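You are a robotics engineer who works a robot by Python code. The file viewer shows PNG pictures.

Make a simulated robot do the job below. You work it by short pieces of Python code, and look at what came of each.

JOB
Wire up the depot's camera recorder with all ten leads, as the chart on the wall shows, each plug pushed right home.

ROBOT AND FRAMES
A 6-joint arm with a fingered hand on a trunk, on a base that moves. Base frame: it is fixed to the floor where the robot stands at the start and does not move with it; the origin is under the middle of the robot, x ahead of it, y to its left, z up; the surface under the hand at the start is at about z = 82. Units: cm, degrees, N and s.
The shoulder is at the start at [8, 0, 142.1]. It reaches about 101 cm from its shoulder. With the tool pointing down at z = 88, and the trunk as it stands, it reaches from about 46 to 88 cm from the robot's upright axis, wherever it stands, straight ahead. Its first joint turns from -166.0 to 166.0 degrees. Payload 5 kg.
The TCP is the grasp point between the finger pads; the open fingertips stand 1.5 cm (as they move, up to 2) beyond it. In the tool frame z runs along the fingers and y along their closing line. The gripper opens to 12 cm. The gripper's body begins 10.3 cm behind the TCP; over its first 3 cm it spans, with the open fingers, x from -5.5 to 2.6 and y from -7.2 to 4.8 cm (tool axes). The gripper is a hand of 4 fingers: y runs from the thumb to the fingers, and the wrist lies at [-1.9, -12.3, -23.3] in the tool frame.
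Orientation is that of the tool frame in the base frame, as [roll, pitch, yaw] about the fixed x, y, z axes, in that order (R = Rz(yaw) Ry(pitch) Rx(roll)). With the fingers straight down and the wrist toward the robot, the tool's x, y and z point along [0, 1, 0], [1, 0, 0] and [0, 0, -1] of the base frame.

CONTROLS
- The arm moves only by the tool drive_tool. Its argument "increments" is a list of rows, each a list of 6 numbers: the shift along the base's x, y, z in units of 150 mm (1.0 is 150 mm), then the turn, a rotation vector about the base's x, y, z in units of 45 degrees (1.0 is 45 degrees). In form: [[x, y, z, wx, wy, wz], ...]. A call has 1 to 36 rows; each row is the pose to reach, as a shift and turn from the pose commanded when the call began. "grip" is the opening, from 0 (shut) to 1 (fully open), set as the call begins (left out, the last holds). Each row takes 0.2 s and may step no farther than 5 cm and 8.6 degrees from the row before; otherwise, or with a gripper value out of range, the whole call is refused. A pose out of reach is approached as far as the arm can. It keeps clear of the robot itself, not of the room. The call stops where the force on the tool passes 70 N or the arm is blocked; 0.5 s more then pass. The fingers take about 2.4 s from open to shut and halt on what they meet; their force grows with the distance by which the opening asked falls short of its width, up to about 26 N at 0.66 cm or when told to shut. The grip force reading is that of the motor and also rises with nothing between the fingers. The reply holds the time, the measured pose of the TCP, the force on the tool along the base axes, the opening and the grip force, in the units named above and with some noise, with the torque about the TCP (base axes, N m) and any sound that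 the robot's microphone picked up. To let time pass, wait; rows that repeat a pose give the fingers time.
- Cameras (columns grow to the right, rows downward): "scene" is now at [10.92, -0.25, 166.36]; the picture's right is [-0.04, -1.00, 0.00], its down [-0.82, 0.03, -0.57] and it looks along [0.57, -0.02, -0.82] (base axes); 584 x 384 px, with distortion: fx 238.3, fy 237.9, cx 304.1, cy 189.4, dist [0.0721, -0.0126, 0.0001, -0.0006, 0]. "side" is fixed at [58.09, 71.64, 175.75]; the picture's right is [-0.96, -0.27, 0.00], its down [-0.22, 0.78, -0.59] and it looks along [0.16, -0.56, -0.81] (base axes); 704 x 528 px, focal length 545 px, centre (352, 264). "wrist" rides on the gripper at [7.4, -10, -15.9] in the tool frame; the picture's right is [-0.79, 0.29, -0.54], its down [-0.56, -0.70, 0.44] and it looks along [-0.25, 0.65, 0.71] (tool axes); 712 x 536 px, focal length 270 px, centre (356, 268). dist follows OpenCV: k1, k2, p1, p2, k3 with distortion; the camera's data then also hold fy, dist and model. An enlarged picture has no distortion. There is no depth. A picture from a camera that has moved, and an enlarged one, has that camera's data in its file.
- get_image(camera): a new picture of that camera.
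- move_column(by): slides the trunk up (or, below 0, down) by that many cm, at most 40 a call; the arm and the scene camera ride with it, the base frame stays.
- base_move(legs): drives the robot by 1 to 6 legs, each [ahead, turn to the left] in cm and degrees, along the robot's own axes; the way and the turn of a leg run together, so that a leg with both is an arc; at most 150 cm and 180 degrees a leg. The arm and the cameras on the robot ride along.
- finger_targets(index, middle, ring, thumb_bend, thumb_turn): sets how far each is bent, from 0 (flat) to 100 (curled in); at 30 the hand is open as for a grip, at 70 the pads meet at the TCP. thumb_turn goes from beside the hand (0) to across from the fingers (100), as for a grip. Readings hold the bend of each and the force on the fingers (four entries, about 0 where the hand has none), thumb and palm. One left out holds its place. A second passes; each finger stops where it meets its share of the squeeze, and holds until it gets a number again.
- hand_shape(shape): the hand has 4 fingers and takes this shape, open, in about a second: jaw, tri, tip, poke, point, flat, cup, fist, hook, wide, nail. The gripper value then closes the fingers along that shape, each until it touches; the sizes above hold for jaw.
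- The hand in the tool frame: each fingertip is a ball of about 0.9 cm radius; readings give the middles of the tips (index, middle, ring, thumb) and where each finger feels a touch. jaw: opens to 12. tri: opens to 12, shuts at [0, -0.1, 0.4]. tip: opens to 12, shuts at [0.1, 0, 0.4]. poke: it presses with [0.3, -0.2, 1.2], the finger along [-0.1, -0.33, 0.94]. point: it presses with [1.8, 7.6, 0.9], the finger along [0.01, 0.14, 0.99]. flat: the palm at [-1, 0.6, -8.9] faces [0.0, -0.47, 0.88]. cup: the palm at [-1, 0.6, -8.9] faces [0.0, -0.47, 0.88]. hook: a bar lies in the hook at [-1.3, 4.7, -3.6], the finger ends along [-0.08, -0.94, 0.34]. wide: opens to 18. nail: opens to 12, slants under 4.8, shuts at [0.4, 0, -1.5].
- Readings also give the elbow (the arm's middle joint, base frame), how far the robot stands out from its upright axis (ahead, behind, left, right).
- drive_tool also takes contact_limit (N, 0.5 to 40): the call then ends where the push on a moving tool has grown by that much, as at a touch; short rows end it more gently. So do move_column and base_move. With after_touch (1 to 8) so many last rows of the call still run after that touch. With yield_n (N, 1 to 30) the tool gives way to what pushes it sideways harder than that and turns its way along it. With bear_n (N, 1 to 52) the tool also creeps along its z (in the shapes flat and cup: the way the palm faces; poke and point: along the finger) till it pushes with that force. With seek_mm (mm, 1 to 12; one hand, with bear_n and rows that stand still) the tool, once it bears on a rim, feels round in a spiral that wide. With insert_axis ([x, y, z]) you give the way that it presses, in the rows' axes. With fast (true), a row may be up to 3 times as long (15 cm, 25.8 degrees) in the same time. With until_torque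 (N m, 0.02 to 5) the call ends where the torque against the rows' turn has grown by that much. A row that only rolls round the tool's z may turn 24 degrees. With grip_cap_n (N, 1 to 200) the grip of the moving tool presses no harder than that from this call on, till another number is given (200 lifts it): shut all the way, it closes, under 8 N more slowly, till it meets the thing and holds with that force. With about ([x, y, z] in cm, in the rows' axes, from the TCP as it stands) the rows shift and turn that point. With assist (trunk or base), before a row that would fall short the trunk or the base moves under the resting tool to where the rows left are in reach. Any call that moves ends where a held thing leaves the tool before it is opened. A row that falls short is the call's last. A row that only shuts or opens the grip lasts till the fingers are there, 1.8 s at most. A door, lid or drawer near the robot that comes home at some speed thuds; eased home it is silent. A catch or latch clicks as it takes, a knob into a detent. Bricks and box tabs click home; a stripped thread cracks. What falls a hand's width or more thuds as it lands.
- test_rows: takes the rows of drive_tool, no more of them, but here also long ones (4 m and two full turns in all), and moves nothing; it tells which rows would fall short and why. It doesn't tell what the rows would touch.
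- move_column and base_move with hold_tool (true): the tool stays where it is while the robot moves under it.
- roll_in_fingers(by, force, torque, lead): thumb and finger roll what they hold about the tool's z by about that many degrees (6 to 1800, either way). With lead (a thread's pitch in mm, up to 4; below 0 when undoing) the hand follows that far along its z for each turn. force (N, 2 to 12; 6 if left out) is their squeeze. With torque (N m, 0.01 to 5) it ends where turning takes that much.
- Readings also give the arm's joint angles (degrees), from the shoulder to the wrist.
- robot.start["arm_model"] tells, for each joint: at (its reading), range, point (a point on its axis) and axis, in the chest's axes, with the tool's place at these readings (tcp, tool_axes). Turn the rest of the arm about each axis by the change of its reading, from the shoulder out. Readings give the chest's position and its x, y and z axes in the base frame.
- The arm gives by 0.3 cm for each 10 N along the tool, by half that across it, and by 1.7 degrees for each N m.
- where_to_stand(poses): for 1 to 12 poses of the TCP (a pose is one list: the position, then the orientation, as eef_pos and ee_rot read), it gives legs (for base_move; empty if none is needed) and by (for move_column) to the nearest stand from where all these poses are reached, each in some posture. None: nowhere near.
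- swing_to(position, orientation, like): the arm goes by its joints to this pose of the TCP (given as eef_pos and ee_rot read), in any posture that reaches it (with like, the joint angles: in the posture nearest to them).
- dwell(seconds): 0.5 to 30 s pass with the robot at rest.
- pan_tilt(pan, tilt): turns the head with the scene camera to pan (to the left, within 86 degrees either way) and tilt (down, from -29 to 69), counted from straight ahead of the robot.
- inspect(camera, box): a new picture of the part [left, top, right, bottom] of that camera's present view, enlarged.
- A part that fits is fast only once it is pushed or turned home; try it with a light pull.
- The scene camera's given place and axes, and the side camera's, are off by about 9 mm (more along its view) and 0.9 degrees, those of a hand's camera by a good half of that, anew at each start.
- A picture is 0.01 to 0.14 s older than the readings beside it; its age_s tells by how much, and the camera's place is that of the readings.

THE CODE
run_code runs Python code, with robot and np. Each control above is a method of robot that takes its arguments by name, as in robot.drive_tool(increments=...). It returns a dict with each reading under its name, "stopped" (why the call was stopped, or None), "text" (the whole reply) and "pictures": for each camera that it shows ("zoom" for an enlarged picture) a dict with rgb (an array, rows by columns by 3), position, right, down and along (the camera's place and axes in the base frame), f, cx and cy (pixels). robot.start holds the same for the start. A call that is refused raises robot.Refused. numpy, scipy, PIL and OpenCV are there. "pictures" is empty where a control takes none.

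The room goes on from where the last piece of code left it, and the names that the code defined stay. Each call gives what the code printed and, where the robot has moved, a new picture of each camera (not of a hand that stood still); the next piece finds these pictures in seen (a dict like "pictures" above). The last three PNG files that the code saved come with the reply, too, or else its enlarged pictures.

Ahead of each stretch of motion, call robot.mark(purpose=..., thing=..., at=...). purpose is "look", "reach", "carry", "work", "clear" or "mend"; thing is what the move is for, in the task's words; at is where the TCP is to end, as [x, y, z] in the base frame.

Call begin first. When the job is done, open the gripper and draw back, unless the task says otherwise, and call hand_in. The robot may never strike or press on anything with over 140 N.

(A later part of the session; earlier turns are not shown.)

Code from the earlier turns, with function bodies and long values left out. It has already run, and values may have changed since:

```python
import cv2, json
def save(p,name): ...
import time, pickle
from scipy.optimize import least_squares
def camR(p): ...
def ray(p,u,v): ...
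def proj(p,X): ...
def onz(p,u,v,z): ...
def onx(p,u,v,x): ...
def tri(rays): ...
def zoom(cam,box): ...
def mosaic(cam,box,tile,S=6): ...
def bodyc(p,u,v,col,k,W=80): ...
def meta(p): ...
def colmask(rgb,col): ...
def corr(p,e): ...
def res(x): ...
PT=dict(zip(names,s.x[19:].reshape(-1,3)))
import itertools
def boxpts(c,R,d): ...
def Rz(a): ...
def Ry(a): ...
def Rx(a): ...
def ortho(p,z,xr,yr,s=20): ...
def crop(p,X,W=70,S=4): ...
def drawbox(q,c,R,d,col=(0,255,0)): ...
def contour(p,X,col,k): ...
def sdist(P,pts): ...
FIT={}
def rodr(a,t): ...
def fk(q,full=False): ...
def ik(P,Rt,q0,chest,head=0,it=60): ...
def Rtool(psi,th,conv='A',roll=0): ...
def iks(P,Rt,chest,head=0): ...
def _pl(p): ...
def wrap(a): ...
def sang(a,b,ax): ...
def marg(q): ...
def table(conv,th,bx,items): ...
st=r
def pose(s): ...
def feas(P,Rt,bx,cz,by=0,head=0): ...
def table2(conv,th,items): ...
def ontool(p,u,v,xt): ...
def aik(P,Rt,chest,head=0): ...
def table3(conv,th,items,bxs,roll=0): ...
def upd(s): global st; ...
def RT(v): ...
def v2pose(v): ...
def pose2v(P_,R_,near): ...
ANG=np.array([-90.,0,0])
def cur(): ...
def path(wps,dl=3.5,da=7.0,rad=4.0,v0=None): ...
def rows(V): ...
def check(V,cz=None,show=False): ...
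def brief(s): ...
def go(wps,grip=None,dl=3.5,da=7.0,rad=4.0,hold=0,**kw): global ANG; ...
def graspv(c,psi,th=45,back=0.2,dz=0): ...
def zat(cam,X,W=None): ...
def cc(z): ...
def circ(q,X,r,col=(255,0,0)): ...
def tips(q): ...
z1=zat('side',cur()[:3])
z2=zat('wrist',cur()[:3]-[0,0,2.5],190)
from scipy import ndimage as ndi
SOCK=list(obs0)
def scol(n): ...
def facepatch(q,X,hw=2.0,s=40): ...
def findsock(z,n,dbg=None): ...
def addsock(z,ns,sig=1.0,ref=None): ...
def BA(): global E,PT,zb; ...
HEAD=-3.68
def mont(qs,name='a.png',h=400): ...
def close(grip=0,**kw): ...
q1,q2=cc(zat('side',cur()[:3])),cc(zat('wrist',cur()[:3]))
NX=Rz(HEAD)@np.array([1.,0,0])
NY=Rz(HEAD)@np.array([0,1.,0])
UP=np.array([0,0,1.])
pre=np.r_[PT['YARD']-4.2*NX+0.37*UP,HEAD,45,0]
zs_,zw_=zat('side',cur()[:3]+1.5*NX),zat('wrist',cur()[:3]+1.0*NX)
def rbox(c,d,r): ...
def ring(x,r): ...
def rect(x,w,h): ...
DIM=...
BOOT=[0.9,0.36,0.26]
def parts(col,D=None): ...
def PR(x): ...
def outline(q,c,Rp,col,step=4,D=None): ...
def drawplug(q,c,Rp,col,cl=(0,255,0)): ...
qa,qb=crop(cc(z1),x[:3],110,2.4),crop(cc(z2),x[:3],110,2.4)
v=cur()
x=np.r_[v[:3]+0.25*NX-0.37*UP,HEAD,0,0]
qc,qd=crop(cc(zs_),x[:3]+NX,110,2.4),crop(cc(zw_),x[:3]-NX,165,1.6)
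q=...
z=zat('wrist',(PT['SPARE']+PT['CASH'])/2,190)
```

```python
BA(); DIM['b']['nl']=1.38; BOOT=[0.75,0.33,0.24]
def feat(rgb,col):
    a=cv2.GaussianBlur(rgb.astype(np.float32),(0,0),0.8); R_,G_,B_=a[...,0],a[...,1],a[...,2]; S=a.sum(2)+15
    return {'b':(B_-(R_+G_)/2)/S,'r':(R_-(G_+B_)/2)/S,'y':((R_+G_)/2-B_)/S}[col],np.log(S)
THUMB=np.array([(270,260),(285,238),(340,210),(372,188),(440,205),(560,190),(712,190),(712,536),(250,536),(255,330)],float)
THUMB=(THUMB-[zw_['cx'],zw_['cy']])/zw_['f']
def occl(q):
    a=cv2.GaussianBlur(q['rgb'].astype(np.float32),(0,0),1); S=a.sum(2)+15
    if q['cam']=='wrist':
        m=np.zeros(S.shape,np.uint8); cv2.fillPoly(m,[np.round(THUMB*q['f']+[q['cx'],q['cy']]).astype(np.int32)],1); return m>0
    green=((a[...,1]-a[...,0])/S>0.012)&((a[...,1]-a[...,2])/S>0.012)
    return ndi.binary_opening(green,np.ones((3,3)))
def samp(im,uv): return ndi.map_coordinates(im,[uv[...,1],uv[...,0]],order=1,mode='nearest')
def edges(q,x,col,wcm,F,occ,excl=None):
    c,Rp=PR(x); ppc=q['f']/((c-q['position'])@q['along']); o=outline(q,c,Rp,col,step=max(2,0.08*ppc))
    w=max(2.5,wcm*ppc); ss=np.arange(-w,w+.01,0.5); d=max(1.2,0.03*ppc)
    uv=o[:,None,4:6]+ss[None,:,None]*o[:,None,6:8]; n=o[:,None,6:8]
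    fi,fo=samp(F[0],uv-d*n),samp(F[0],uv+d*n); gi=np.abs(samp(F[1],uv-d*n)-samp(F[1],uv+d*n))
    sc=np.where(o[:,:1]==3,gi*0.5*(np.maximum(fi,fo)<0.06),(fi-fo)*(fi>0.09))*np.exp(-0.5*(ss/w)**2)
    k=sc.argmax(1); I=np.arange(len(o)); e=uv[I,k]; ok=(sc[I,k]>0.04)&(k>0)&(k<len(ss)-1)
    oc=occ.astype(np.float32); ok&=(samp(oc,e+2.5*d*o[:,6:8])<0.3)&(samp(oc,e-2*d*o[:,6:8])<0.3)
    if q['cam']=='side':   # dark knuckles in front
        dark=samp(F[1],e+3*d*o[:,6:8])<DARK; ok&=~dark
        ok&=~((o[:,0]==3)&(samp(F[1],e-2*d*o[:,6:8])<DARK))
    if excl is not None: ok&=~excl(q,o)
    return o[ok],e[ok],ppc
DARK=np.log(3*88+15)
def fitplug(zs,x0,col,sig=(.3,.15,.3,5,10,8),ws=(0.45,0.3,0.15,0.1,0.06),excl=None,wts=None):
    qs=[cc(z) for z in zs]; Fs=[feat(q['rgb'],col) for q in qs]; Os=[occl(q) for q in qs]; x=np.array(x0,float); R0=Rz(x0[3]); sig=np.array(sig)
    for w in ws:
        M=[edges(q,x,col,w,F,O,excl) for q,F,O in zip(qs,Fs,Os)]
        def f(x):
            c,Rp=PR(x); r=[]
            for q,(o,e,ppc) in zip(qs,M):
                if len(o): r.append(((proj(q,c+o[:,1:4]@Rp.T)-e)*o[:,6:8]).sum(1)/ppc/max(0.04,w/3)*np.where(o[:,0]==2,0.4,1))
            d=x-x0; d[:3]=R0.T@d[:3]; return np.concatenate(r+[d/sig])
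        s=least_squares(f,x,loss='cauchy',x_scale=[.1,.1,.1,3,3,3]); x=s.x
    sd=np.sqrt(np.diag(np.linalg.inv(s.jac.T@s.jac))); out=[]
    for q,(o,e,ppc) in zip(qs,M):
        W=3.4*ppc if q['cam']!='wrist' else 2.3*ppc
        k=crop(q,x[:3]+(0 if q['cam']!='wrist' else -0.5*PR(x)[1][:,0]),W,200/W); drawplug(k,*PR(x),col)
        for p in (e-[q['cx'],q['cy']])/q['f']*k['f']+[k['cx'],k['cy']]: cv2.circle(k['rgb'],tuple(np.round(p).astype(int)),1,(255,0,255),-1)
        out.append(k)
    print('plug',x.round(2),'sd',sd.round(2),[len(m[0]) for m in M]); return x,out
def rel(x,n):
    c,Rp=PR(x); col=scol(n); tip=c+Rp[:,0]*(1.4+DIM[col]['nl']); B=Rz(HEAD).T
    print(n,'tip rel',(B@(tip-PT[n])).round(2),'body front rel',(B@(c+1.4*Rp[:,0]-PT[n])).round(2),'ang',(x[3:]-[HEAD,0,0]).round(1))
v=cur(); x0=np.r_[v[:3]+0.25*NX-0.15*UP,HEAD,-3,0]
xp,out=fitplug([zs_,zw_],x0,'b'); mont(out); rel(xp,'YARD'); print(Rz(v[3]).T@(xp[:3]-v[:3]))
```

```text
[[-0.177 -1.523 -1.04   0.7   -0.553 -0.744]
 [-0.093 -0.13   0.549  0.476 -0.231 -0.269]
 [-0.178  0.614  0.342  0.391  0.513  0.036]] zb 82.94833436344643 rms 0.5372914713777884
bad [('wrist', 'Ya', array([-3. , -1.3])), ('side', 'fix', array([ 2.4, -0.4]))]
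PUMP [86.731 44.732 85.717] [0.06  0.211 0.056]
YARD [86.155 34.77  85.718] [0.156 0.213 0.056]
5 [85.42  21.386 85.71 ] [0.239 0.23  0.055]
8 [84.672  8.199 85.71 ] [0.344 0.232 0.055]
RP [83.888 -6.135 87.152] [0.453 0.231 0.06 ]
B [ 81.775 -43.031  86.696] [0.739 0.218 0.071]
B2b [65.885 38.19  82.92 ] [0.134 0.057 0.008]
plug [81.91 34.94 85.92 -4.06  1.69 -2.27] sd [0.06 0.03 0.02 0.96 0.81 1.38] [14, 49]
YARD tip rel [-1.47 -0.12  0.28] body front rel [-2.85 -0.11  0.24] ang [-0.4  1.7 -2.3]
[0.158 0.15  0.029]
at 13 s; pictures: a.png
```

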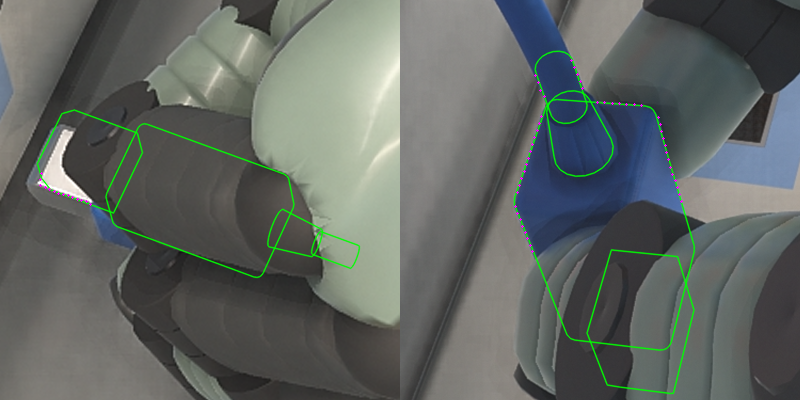

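```python
def sethead():
    global HEAD,NX,NY
    A=np.array([PT[n][:2] for n in SOCK]); k=np.polyfit(A[:,1],A[:,0],1)[0]; HEAD=-np.degrees(np.arctan(k)); NX=Rz(HEAD)[:,0]; NY=Rz(HEAD)[:,1]; print('HEAD',HEAD)
sethead()
_outline0=outline
def outline(q,c,Rp,col,step=4,D=None):
    o=_outline0(q,c,Rp,col,step,D)
    if col=='r': return o
    D=DIM[col]; t=1.4+D['nl']-0.2; w,h=D['nw']/2,D['nh']/2; cam=Rp.T@(q['position']-c); ex=[]
    segs=[]
    if abs(cam[1])>w+1: s=np.sign(cam[1]); segs.append(([1.45,s*w,h],[t,s*w,h]))
    if cam[0]*0.1+cam[2]*0.2>0.5 : segs.append(([t,-w,h],[t,w,h]))
    body=proj(q,c+parts(col)[0]@Rp.T)
    for a,b in segs:
        a,b=np.array(a),np.array(b); ua,ub=proj(q,c+np.array([a,b])@Rp.T); L=np.linalg.norm(ub-ua); n=np.array([(ub-ua)[1],-(ub-ua)[0]])/L
        for tt in (np.arange(int(L/step))+.5)/max(1,int(L/step)):
            uv=ua+tt*(ub-ua)
            if sdist(body,uv[None])[0]>2: ex.append((3,*(a+tt*(b-a)),*uv,*n,-1,-1,tt))
    return np.vstack([o,ex]) if ex else o
def escore(q,x,col,F,occ):
    c,Rp=PR(x); ppc=q['f']/((c-q['position'])@q['along']); o=outline(q,c,Rp,col,step=max(2,0.08*ppc)); d=max(1.2,0.03*ppc); uv,n=o[:,4:6],o[:,6:8]
    fi,fo=samp(F[0],uv-d*n),samp(F[0],uv+d*n); gi=np.abs(samp(F[1],uv-d*n)-samp(F[1],uv+d*n))
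    sc=np.where(o[:,0]==3,np.minimum(gi/0.15,1)*(np.maximum(fi,fo)<0.06),np.clip((fi-fo)/0.08,0,1))
    ok=samp(occ.astype(np.float32),uv)<0.3
    if q['cam']=='side': ok&=(samp(F[1],uv+3*d*n)>DARK)&((samp(F[1],uv-3*d*n)>DARK)|(o[:,0]!=3))
    pen=(o[:,0]!=2)*(samp(F[0],uv+3*d*n)>0.2)*(o[:,0]!=3)
    return (sc*ok).sum()-0.5*(pen*ok).sum()
def fitmulti(zs,x0,col,sig=(.3,.15,.3,5,10,8),n=14,spread=(.12,.06,.12,3,5,3),quiet=False):
    import io,contextlib
    qs=[cc(z) for z in zs]; Fs=[feat(q['rgb'],col) for q in qs]; Os=[occl(q) for q in qs]; res=[]; rg=np.random.default_rng(1)
    x0=np.array(x0,float); R0=Rz(x0[3]); sig=np.array(sig)
    for it in range(n):
        d=rg.normal(size=6)*spread*(it>0); d[:3]=R0@d[:3]; x=x0+d
        for w in ((0.4,0.25,0.12,0.08,0.05) if it%2==0 else (0.2,0.12,0.08,0.05)):
            M=[edges(q,x,col,w if q['cam']!='wrist' else max(w,0.08)*1.5,F,O) for q,F,O in zip(qs,Fs,Os)]
            def f(x):
                c,Rp=PR(x); r=[]
                for q,(o,e,ppc) in zip(qs,M):
                    if len(o): r.append(((proj(q,c+o[:,1:4]@Rp.T)-e)*o[:,6:8]).sum(1)/ppc/max(0.04,w/3)*np.where(o[:,0]==2,0.4,1))
                d=x-x0; d[:3]=R0.T@d[:3]; return np.concatenate(r+[d/sig])
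            s=least_squares(f,x,loss='cauchy',x_scale=[.1,.1,.1,3,3,3],max_nfev=8); x=s.x
        d=x-x0; d[:3]=R0.T@d[:3]
        res.append((sum(escore(q,x,col,F,O) for q,F,O in zip(qs,Fs,Os))-0.5*((d/sig)**2).sum(),x,M,s))
    res.sort(key=lambda r:-r[0]); sc,x,M,s=res[0]; out=[]
    for q,(o,e,ppc) in zip(qs,M):
        W=3.2*ppc if q['cam']!='wrist' else 2.2*ppc
        k=crop(q,x[:3]+(0.5 if q['cam']!='wrist' else -0.3)*PR(x)[1][:,0],W,180/W); drawplug(k,*PR(x),col)
        for p in (e-[q['cx'],q['cy']])/q['f']*k['f']+[k['cx'],k['cy']]: cv2.circle(k['rgb'],tuple(np.round(p).astype(int)),1,(255,0,255),-1)
        out.append(k)
    print('plug',x.round(2),'sd',np.sqrt(np.diag(np.linalg.pinv(s.jac.T@s.jac))).round(2),[len(m[0]) for m in M],'scores',[round(r[0]) for r in res[:5]]); return x,out
t=time.time(); xp,out=fitmulti([zs_,zw_],x0,'b'); mont(out,h=360); rel(xp,'YARD'); print(Rz(v[3]).T@(xp[:3]-v[:3]),time.time()-t)
```

```text
HEAD -3.210092651642178
plug [81.98 35.06 85.83 -0.79 -0.95  0.62] sd [0.01 0.01 0.02 0.53 0.63 1.36] [28, 48] scores [74, 74, 74, 74, 74]
YARD tip rel [-1.4   0.18  0.07] body front rel [-2.78  0.12  0.09] ang [ 2.4 -1.   0.6]
[ 0.228  0.276 -0.057] 2.230855941772461
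at 13 s; pictures: a.png
```

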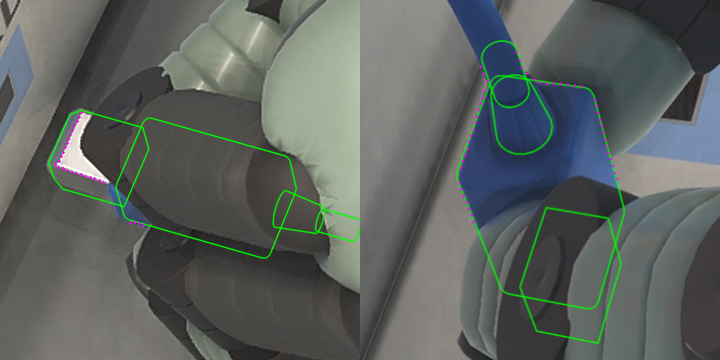

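```python
def aligned(xp,n,gap,roll=0,off=(0,0)):
    # tool parameters that put the held plug square before socket n, body front `gap` from the face
    P_,R_=pose(st); c,Rp=PR(xp); cd=PT[n]-(1.4+gap)*NX+off[0]*NY+off[1]*UP; Rd=Rz(HEAD)@Rx(roll); dR=Rd@Rp.T
    return pose2v(cd+dR@(P_-c),dR@R_,ANG)
a=aligned(xp,'YARD',1.38+0.4); b=aligned(xp,'YARD',-0.15); print(a,b)
robot.mark(purpose='work',thing='push blue plug into YARD',at=list(v2pose(b)[0]))
V=np.vstack([np.linspace(cur(),a,4)[1:],np.linspace(a,b,8)[1:]])
check(V); upd(robot.drive_tool(increments=rows(V),contact_limit=10)); ANG=V[-1][3:]; brief(st); print(st['finger forces'],st['fingertips'],st['ft_torque'])
print('left',(b[:3]-cur()[:3])@NX)
zs_,zw_=zat('side',cur()[:3]+1.5*NX),zat('wrist',cur()[:3]+1.0*NX); mont([zs_,zw_],h=528)
```

```text
[82.722 34.698 85.774 -6.201 45.883 -0.36 ] [84.649 34.59  85.774 -6.201 45.883 -0.36 ]
rows 10 margin 49.4 elbow z 103 max dq 1.0 end [-22.  42.  51.  23. -41. -88.]
t 15.8 v [84.06 34.9  85.96 -6.07 46.2  -0.07] F [-3.8, 1.4, 0.6] w 1.1 gf 25.7 cz 133.12 stop stopped in row 10: the force on the tool changed by as much as was asked; the commanded pose now lies on the row's line, as far along as the tool got ['touch: [[0.21, 0.81, 0.43], -, -, [0.16, -0.75, 0.3]]', "joints allow a turn about the tool's z of: [30.0, -40.0]", "stopped in row 10: the force on the tool changed by as much as was asked; the commanded pose now lies on the row's line, as far along as the tool got"]
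[25.6, 0.1, 0.0, 0.1, 25.2, 0.0] [[0.22, 1.4, 0.55], [-1.15, -0.26, -7.01], [-3.39, -0.53, -7.8], [0.26, -1.48, 0.28]] [0.02, -0.02, 0.0]
left 0.6011644955787664
at 16 s; pictures: scene, wrist, side, a.png
```

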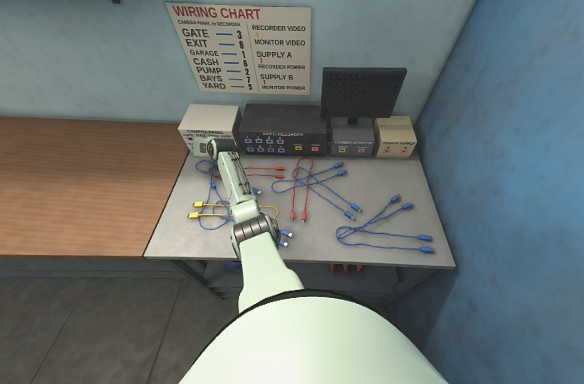

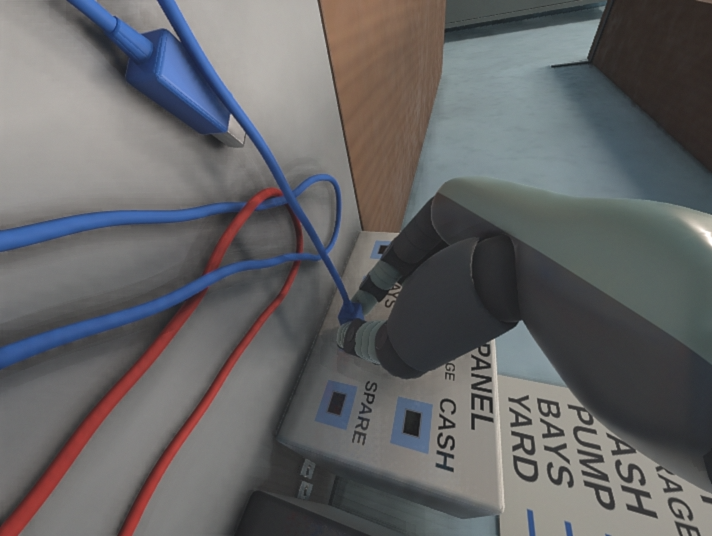

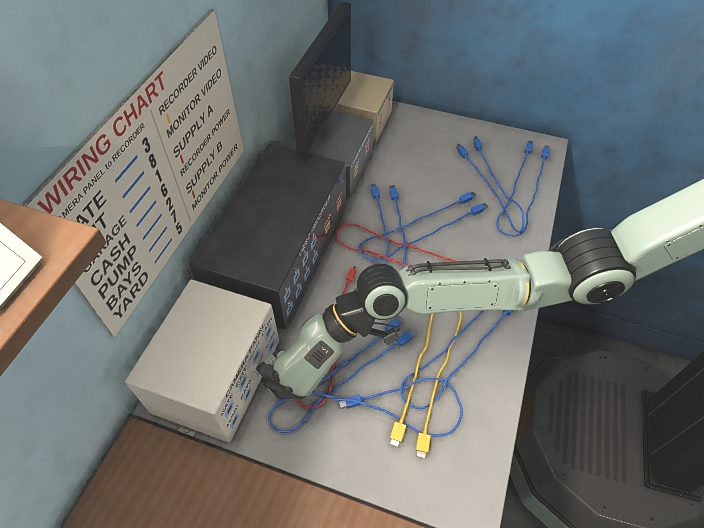

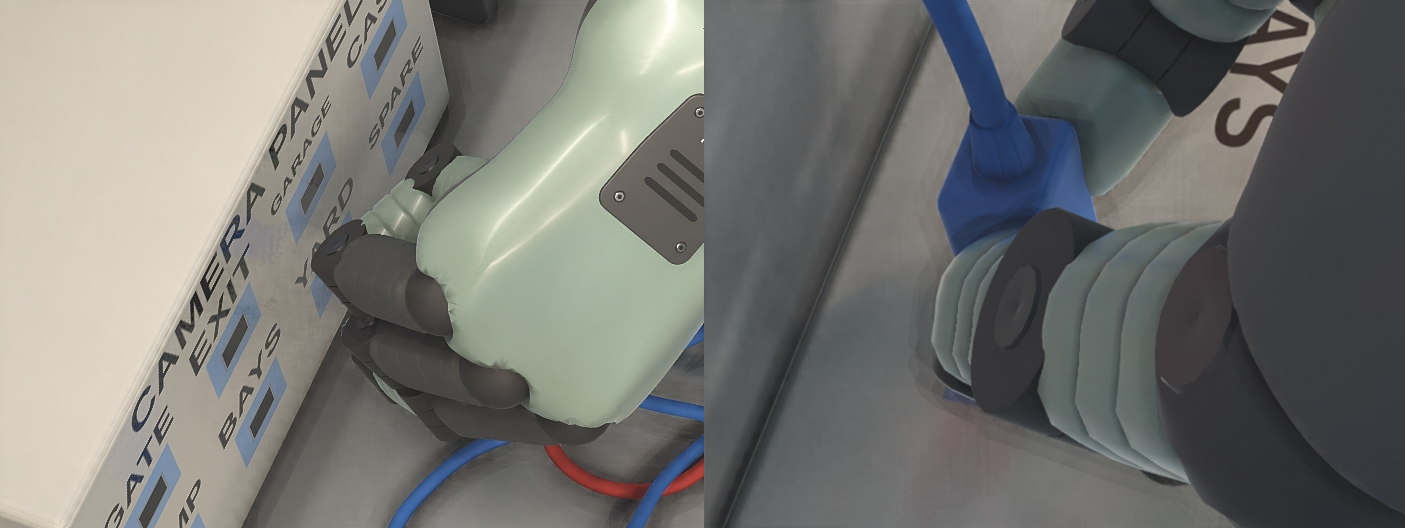

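```python
v=cur(); x0=np.r_[PT['YARD']-1.85*NX,HEAD,0,0]
x1,out=fitmulti([zw_],x0,'b',sig=(.5,.08,.08,3,3,3)); mont(out,h=360); rel(x1,'YARD')
z=zat('wrist',(PT['SPARE']+PT['CASH'])/2,200); addsock(z,['SPARE','CASH'],1.5)
```

```text
plug [84.16 34.87 85.7  -3.98 -0.49  1.02] sd [0.1  0.06 0.04 2.34 1.48 1.38] [50] scores [52, 52, 52, 52, 52]
YARD tip rel [ 0.79 -0.05 -0.04] body front rel [-0.59 -0.03 -0.03] ang [-0.8 -0.5  1. ]
wrist SPARE [2.647 2.165 1.001] [-0.01 -0.12  0.03] True
wrist CASH [2.657 2.161 0.999] [-0.01 -0.11 -0.03] True
at 16 s; pictures: a.png
```

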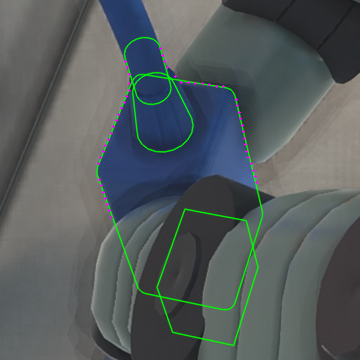

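```python
v0=cur()
upd(robot.drive_tool(increments=[[0]*6]*8,bear_n=16,insert_axis=list(NX))); brief(st); print(st['finger forces'],st['fingertips'],st['ft_torque'],'adv',Rz(HEAD).T@(cur()-v0)[:3])
zw_=zat('wrist',cur()[:3]+1.0*NX)
x1,out=fitmulti([zw_],np.r_[PT['YARD']-1.5*NX,HEAD,0,0],'b',sig=(.5,.05,.05,2,2,2)); mont(out+[zat('side',cur()[:3]+1.5*NX)],h=360); rel(x1,'YARD')
```

```text
t 17.6 v [84.38 34.87 85.87 -5.92 45.8  -0.21] F [-15.4, -0.1, 2.6] w 1.17 gf 26.2 cz 133.12 stop None ['mean force: [-12.64, 0.88, 1.49]', 'touch: [[0.22, 0.82, 0.4], -, -, [0.21, -0.81, 0.31]]', "joints allow a turn about the tool's z of: [30.0, -40.0]"]
[26.5, 0.0, 0.1, 0.0, 27.8, 0.0] [[0.18, 1.27, 0.51], [-1.15, -0.26, -7.01], [-3.39, -0.53, -7.8], [0.26, -1.48, 0.28]] [-0.03, 0.1, 0.08] adv [ 0.319 -0.012 -0.092]
plug [84.28 34.82 85.68 -3.59 -0.8   1.3 ] sd [0.17 0.1  0.07 1.8  1.21 1.58] [50] scores [50, 50, 50, 50, 50]
YARD tip rel [ 0.91 -0.07 -0.08] body front rel [-0.47 -0.06 -0.06] ang [-0.4 -0.8  1.3]
at 18 s; pictures: scene, wrist, side, a.png
```

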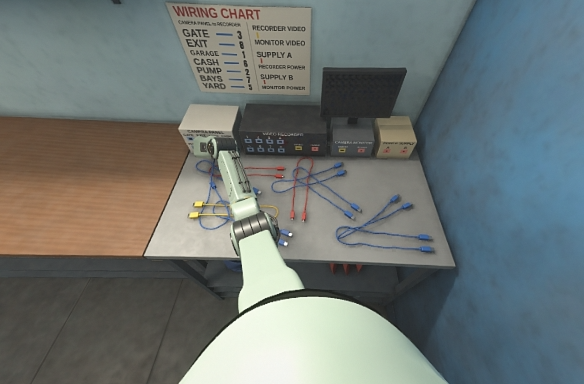

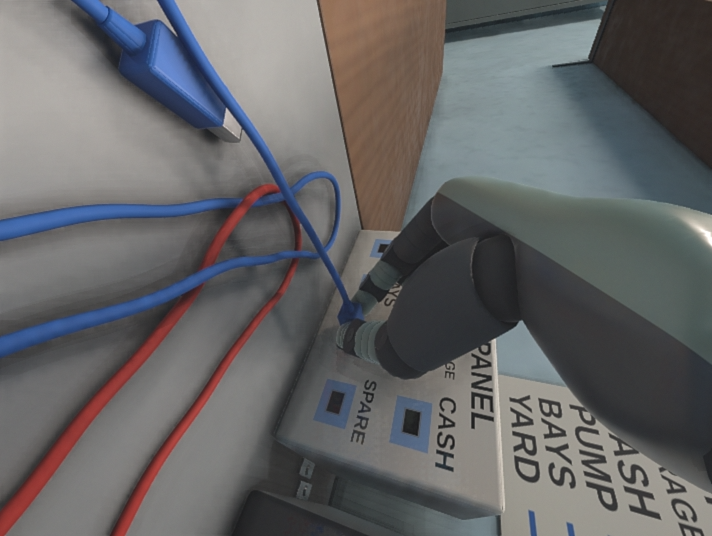

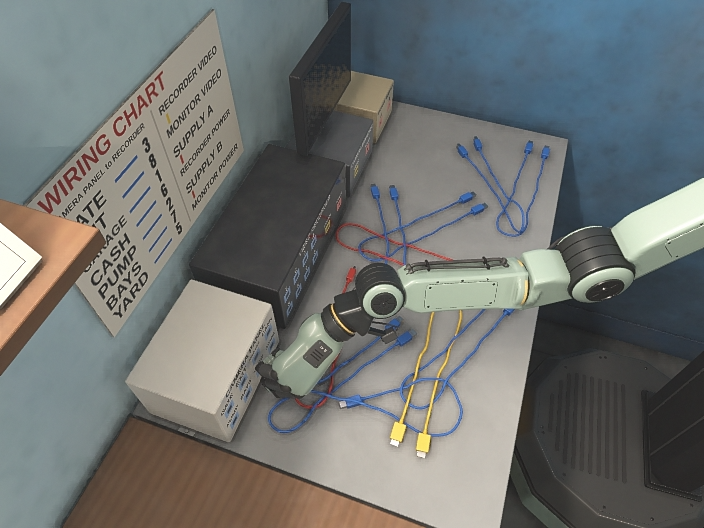

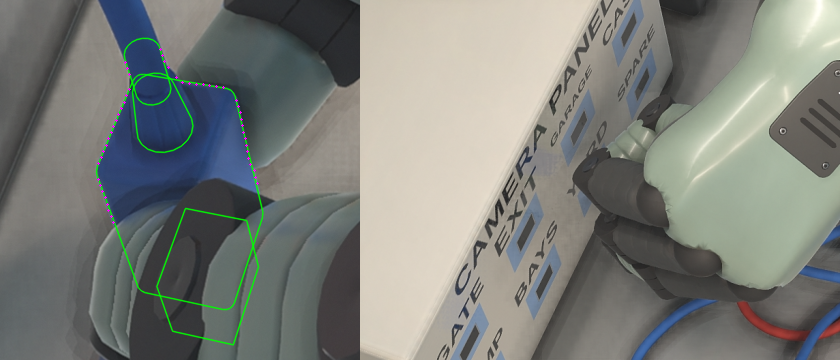

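```python
v0=cur()
upd(robot.drive_tool(increments=[[0]*6]*6,bear_n=25,insert_axis=list(NX))); brief(st); print(st['finger forces'],st['fingertips'],st['ft_torque'],'adv',Rz(HEAD).T@(cur()-v0)[:3])
zw2=zat('wrist',cur()[:3]+1.0*NX)
x1,out=fitmulti([zw2],np.r_[PT['YARD']-1.5*NX,HEAD,0,0],'b',sig=(.5,.02,.02,1,1,2)); mont(out+[zat('side',cur()[:3]+1.5*NX)],h=360); rel(x1,'YARD')
```

```text
t 19.1 v [84.75 34.78 85.87 -6.03 45.7  -0.42] F [-23.1, -0.5, 3.8] w 1.26 gf 26.1 cz 133.09 stop None ['mean force: [-19.7, -0.35, 2.91]', 'touch: [[0.18, 0.75, 0.4], -, -, [0.17, -0.91, 0.29]]', "joints allow a turn about the tool's z of: [30.0, -30.0]", 'heard: snap']
[26.8, 0.0, 0.0, 0.1, 30.0, 0.0] [[0.2, 1.23, 0.33], [-1.15, -0.26, -7.01], [-3.39, -0.53, -7.8], [0.23, -1.61, 0.22]] [-0.04, 0.12, 0.02] adv [ 0.374 -0.071 -0.   ]
plug [84.73 34.84 85.58 -3.25 -0.44  1.78] sd [0.05 0.02 0.02 0.91 0.84 1.52] [49] scores [25, 25, 25, 25, 25]
YARD tip rel [ 1.35 -0.01 -0.16] body front rel [-0.03 -0.01 -0.15] ang [-0.  -0.4  1.8]
at 19 s; pictures: scene, wrist, side, a.png
```

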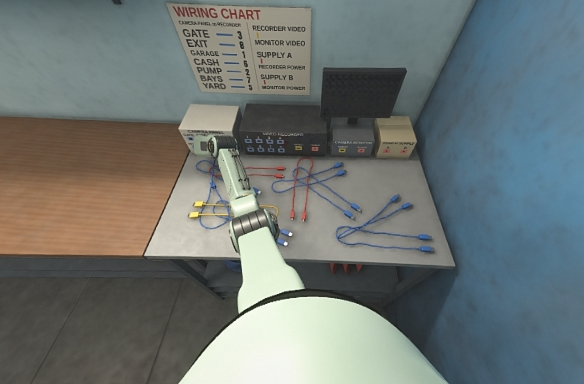

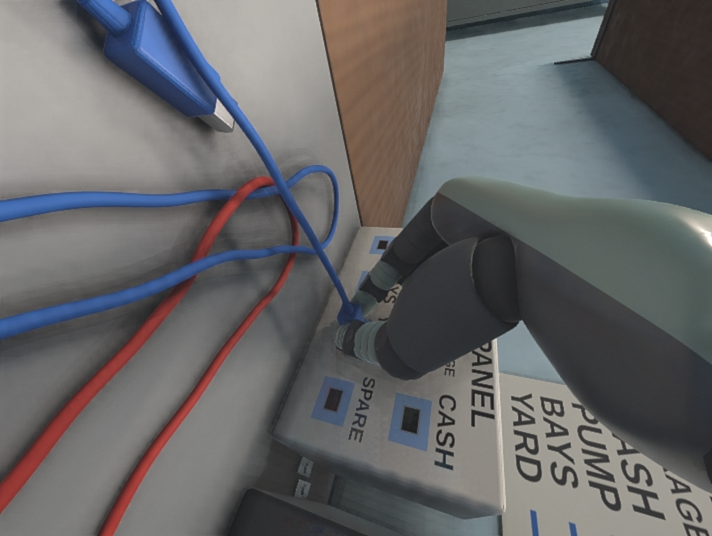

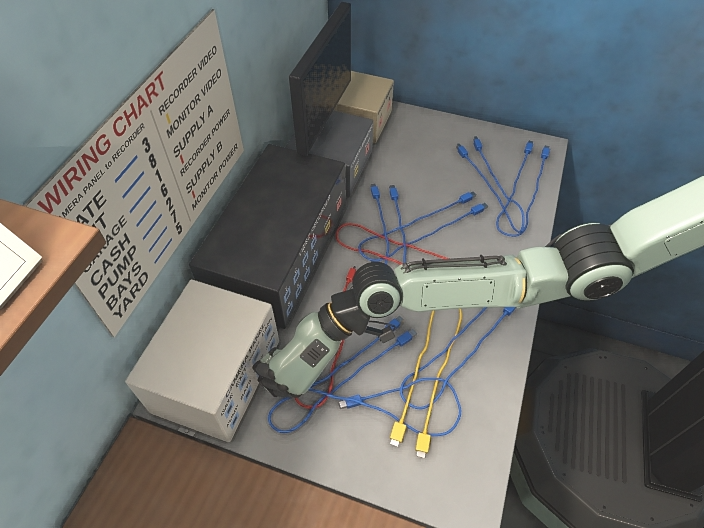

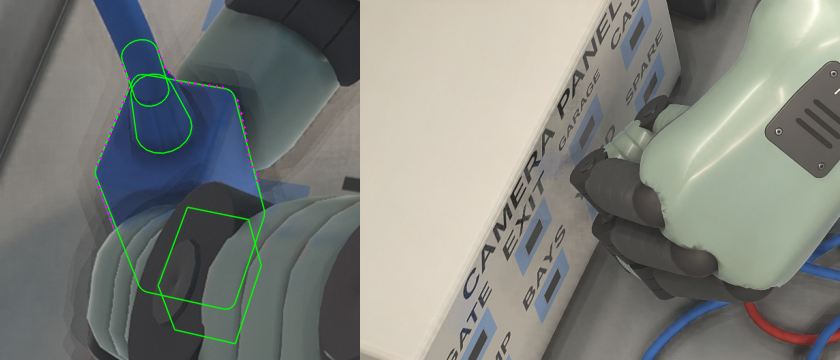

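```python
def pull(n=5,F=4):
    v0=cur(); upd(robot.drive_tool(increments=[[0]*6]*n,bear_n=F,insert_axis=list(-NX))); brief(st); print('pull adv',(Rz(HEAD).T@(cur()-v0)[:3]).round(2))
robot.mark(purpose='work',thing='light pull on plug in YARD',at=st['eef_pos'])
pull()
zw2=zat('wrist',cur()[:3]+1.0*NX)
x1,out=fitmulti([zw2],np.r_[PT['YARD']-1.5*NX,HEAD,0,0],'b',sig=(.5,.02,.05,1,1,2)); rel(x1,'YARD')
za=zat('side',[70,36,83]); zb_=zat('wrist',[70.5,35,83],220)
mont(out+[za,zb_],h=360)
```

```text
t 20.4 v [84.28 34.71 85.68 -6.39 46.4  -0.28] F [8.1, 0.0, -0.9] w 1.13 gf 25.9 cz 133.13 stop None ['mean force: [-1.4, 1.05, 0.25]', 'touch: [[0.28, 0.76, 0.42], -, -, [0.02, -0.92, 0.36]]', "joints allow a turn about the tool's z of: [30.0, -40.0]"]
pull adv [-0.47 -0.1  -0.19]
plug [85.08 34.82 85.62  1.   -0.14 -0.16] sd [0.07 0.03 0.02 1.98 1.   1.35] [45] scores [30, 30, -67, -69, -69]
YARD tip rel [ 1.7   0.19 -0.11] body front rel [ 0.32  0.09 -0.1 ] ang [ 4.2 -0.1 -0.2]
at 20 s; pictures: scene, wrist, side, a.png
```

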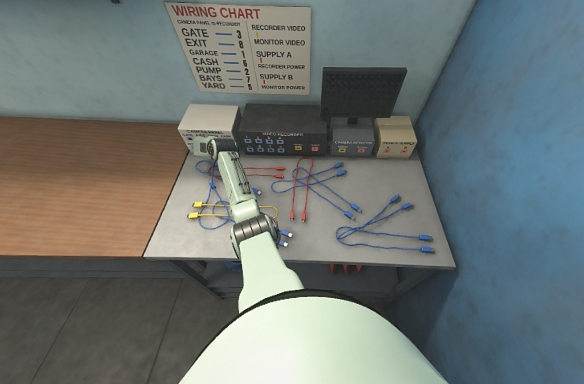

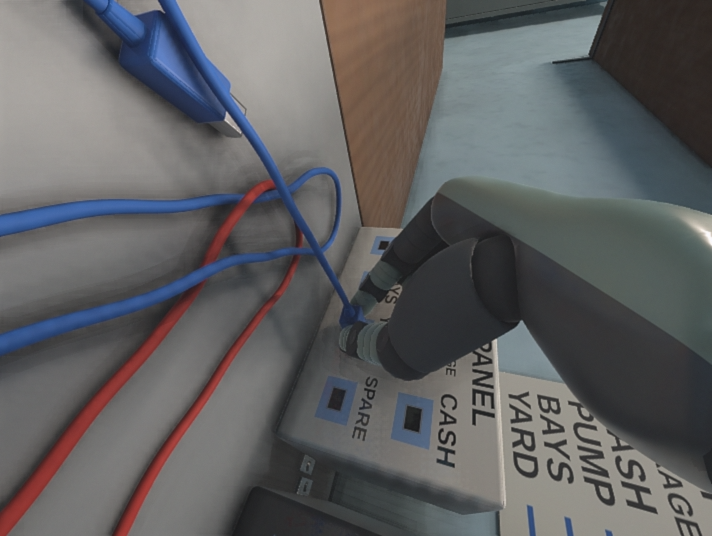

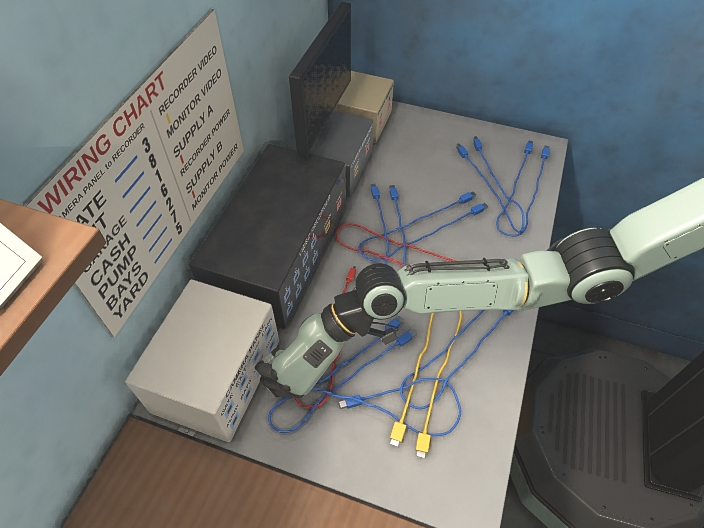

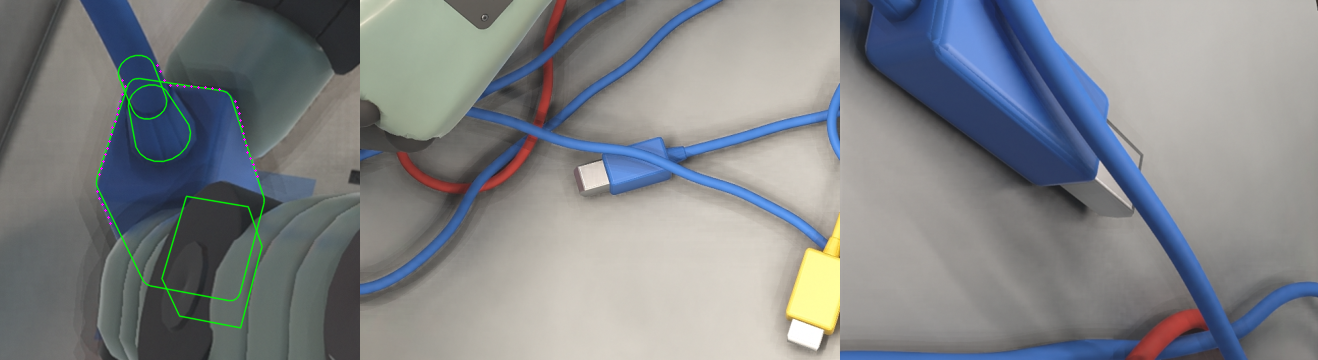

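```python
zA=zat('side',[67,35,83]); zB=zat('wrist',[68.5,35,83],330)
x2,out=fitmulti([zA],np.r_[67.9,35.3,zb,28,0,0],'b',sig=(1,1,.03,10,1,4),spread=(.3,.3,0,3,0,0))
def grid(z,zz,c,hw=8,s=36,name=None):
    q=cc(z) if 'cam' in z else z; xr=(c[0]-hw,c[0]+hw); yr=(c[1]-hw,c[1]+hw); im=np.ascontiguousarray(ortho(q,zz,xr,yr,s))
    stp=2 if hw<=10 else 5
    for x in np.arange(np.ceil(xr[0]/stp)*stp,xr[1],stp):
        v_=int((xr[1]-x)*s); cv2.line(im,(0,v_),(12,v_),(0,0,0),1); cv2.putText(im,'%d'%x,(13,v_+4),0,0.4,(0,0,0),1,cv2.LINE_AA)
        for y in np.arange(np.ceil(yr[0]/stp)*stp,yr[1],stp): cv2.circle(im,(int((yr[1]-y)*s),v_),1,(0,0,0),-1)
    for y in np.arange(np.ceil(yr[0]/stp)*stp,yr[1],stp):
        u_=int((yr[1]-y)*s); cv2.putText(im,'%d'%y,(u_-8,12),0,0.4,(0,0,0),1,cv2.LINE_AA)
    return dict(rgb=im)
mont(out+[grid(zA,83.3,[66,35])],h=576)
```

```text
plug [68.43 34.68 82.95 33.9  -0.27  4.27] sd [0.01 0.01 0.03 0.49 1.09 1.11] [115] scores [102, 75, 30, 28, 23]
at 20 s; pictures: a.png
```

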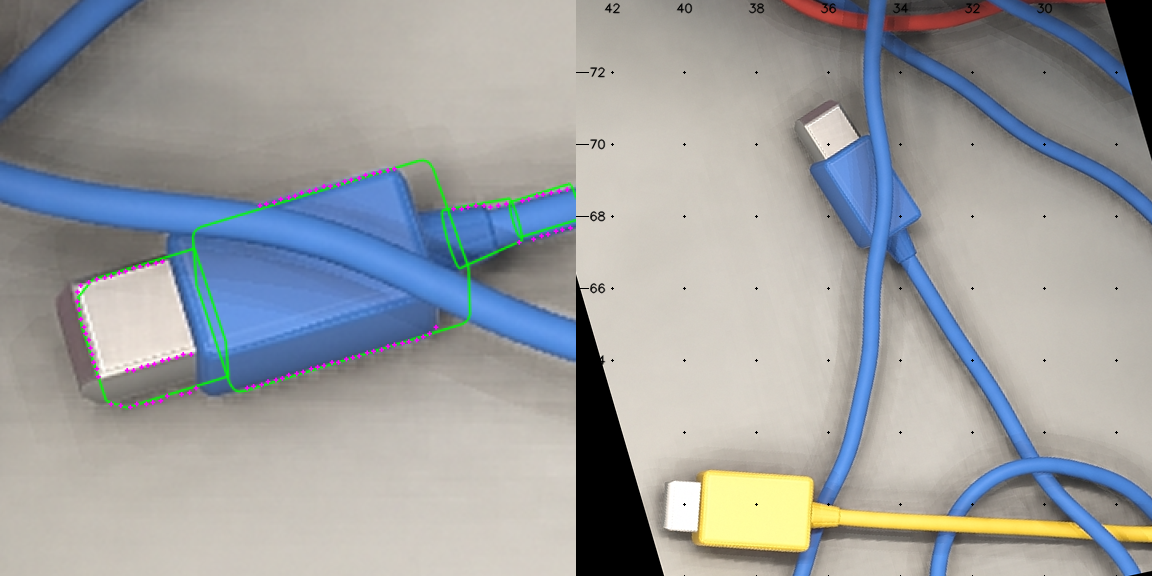

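```python
def go(wps,grip=None,dl=3.5,da=7.0,rad=4.0,wait=0,**kw):
    global ANG
    V=path(wps,dl,da,rad)
    if wait: V=np.vstack([[cur()]*wait,V])
    if not check(V): raise RuntimeError('path')
    if grip is not None: kw['grip']=grip
    for i in range(0,len(V),36):
        s=upd(robot.drive_tool(increments=rows(V[i:i+36]),**kw)); ANG=V[i:i+36][-1][3:].copy(); brief(s)
        if s['stopped']: break
    return s
def brief(s):
    snd=[l for l in s['text'].split('\n') if l.startswith(('heard','mean force'))]
    print('t',s['time_s'],'v',cur().round(2),'F',s['wrist_force'],'w',s['width'],'gf',s['grip_force'],'cz',s['chest position'][2],'stop',(s['stopped'] or '')[:110],snd)
def off(v,fw=0,lf=0,up=0,psi=None):
    return np.array(v)+np.r_[Rz(v[3] if psi is None else psi)@[fw,lf,up],0,0,0]
def mk(p,t,v): robot.mark(purpose=p,thing=t,at=[float(a) for a in v2pose(v)[0]])
ZD=zb-0.65
g=graspv([68.65,34.83],33.9,dz=0.0); s0=off(g,-5,-0.3,0)
v=cur(); c1=off(v,-2.5,0,3,HEAD); mk('clear','plug in YARD',c1)
go([c1,off(s0,0,0,6),off(s0,0,0,1.8)],grip=0.2,wait=2,rad=3)
zA=zat('side',PT['YARD']-2*NX); x1,out=fitmulti([zA],np.r_[PT['YARD']-1.4*NX,HEAD,0,0],'b',sig=(.5,.03,.03,2,2,2)); rel(x1,'YARD')
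q=cc(zat('side',[66,34,83])); tips(q); drawplug(q,*PR(np.r_[68.65,34.83,zb,33.9,0,0]),'b'); mont(out+[q],h=400)
```

```text
Traceback (most recent call last):
  File "code34", line 19, in <module>
    g=graspv([68.65,34.83],33.9,dz=0.0); s0=off(g,-5,-0.3,0)
  File "code18", line 60, in graspv
    p=np.array(c[:3])-back*(Rz(psi)@[1,0,0]); return np.array([p[0],p[1],ZD+0.95+dz,psi,th,0])
      ~~~~~~~~~~~~~~~^~~~~~~~~~~~~~~~~~~~~~~
ValueError: operands could not be broadcast together with shapes (2,) (3,)
at 20 s; pictures: none, as the robot has not moved
```

```python
g=graspv([68.65,34.83,zb],33.9,dz=0.0); s0=off(g,-5,-0.3,0)
v=cur(); c1=off(v,-2.5,0,3,HEAD); mk('reach','other plug of the YARD lead',off(s0,0,0,1.8))
go([c1,off(s0,0,0,6),off(s0,0,0,1.8)],grip=0.2,wait=2,rad=3)
zA=zat('side',PT['YARD']-2*NX); x1,out=fitmulti([zA],np.r_[PT['YARD']-1.4*NX,HEAD,0,0],'b',sig=(.5,.03,.03,2,2,2)); rel(x1,'YARD')
q=cc(zat('side',[66,34,83])); tips(q); drawplug(q,*PR(np.r_[68.65,34.83,zb,33.9,0,0]),'b'); mont(out+[q],h=400)
```

```text
rows 12 margin 30.8 elbow z 97 max dq 9.0 end [ -14.   22.   86.   50.  -82. -121.]
t 24.8 v [64.4  31.66 85.15 33.83 44.7  -0.07] F [0.4, 0.3, 0.2] w 2.5 gf 0.1 cz 133.11 stop  []
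plug [84.74 34.86 85.72 -3.88 -0.43  1.8 ] sd [0.02 0.01 0.03 0.79 1.89 1.79] [71] scores [74, 73, 73, 73, 73]
YARD tip rel [ 1.36 -0.03 -0.02] body front rel [-0.02 -0.01 -0.01] ang [-0.7 -0.4  1.8]
at 25 s; pictures: scene, wrist, side, a.png
```

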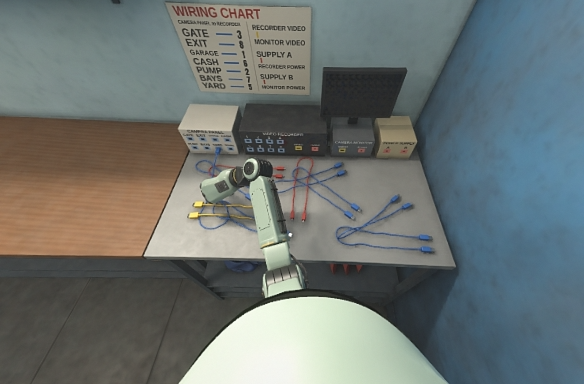

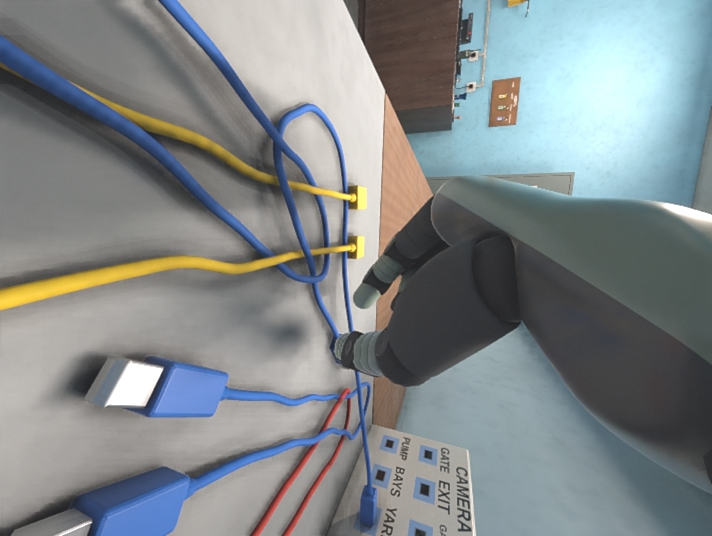

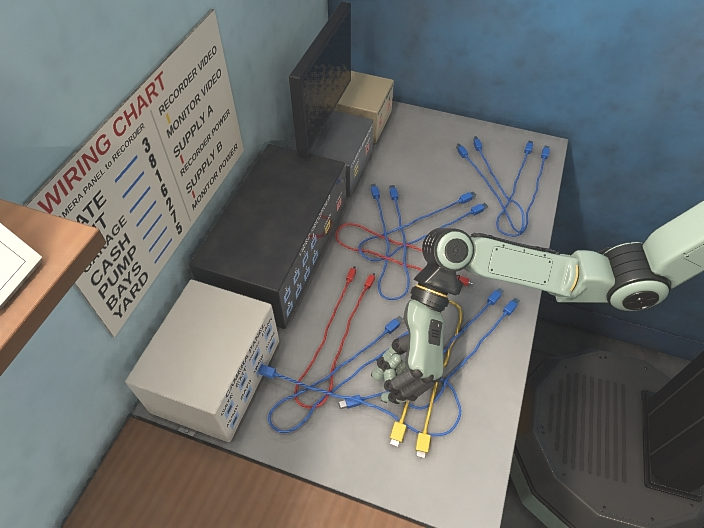

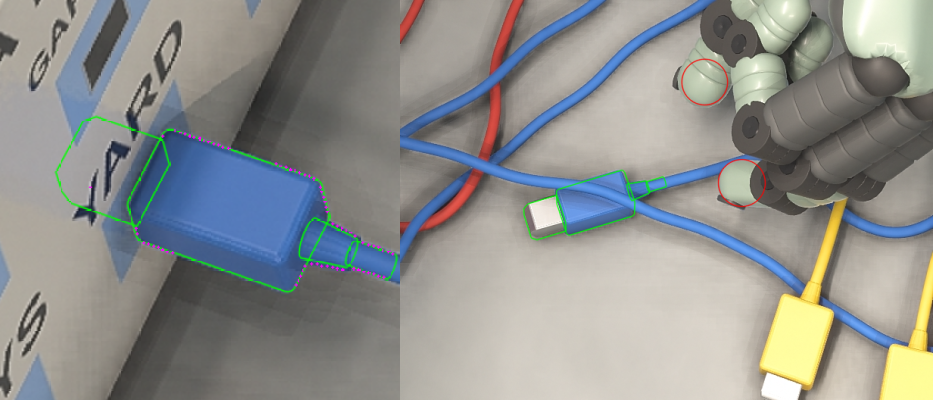

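```python
addsock(zat('wrist',(PT['PUMP']+PT['EXIT'])/2,150),['GATE','EXIT','PUMP','BAYS'],1.5)
mk('reach','other plug of the YARD lead',g)
go([s0,g],dl=0.8,rad=0.8,contact_limit=4)
zA,zB=zat('side',cur()[:3]),zat('wrist',cur()[:3]); q1,q2=cc(zA),cc(zB)
for q in (q1,q2): tips(q); drawplug(q,*PR(np.r_[68.65,34.83,zb,33.9,0,0]),'b')
mont([q1,q2]); print(st['finger forces'])
```

```text
wrist GATE [2.694 2.197 1.001] [ 0.01  0.13 -0.06] True
wrist EXIT [2.699 2.222 1.001] [ 0.01  0.12 -0.05] True
wrist PUMP [2.684 2.204 0.999] [ 0.01  0.09 -0.09] True
wrist BAYS [3.085 2.684 0.934] [-0.   -0.05 -0.34] False
rows 11 margin 33.3 elbow z 97 max dq 2.0 end [ -16.   28.   72.   50.  -76. -125.]
t 28.0 v [68.34 34.79 83.37 34.   44.6   0.  ] F [0.3, 0.5, 0.6] w 2.5 gf 0.0 cz 133.1 stop  []
[0.0, 0.0, 0.0, 0.1, 0.0, 0.0]
at 28 s; pictures: scene, wrist, side, a.png
```

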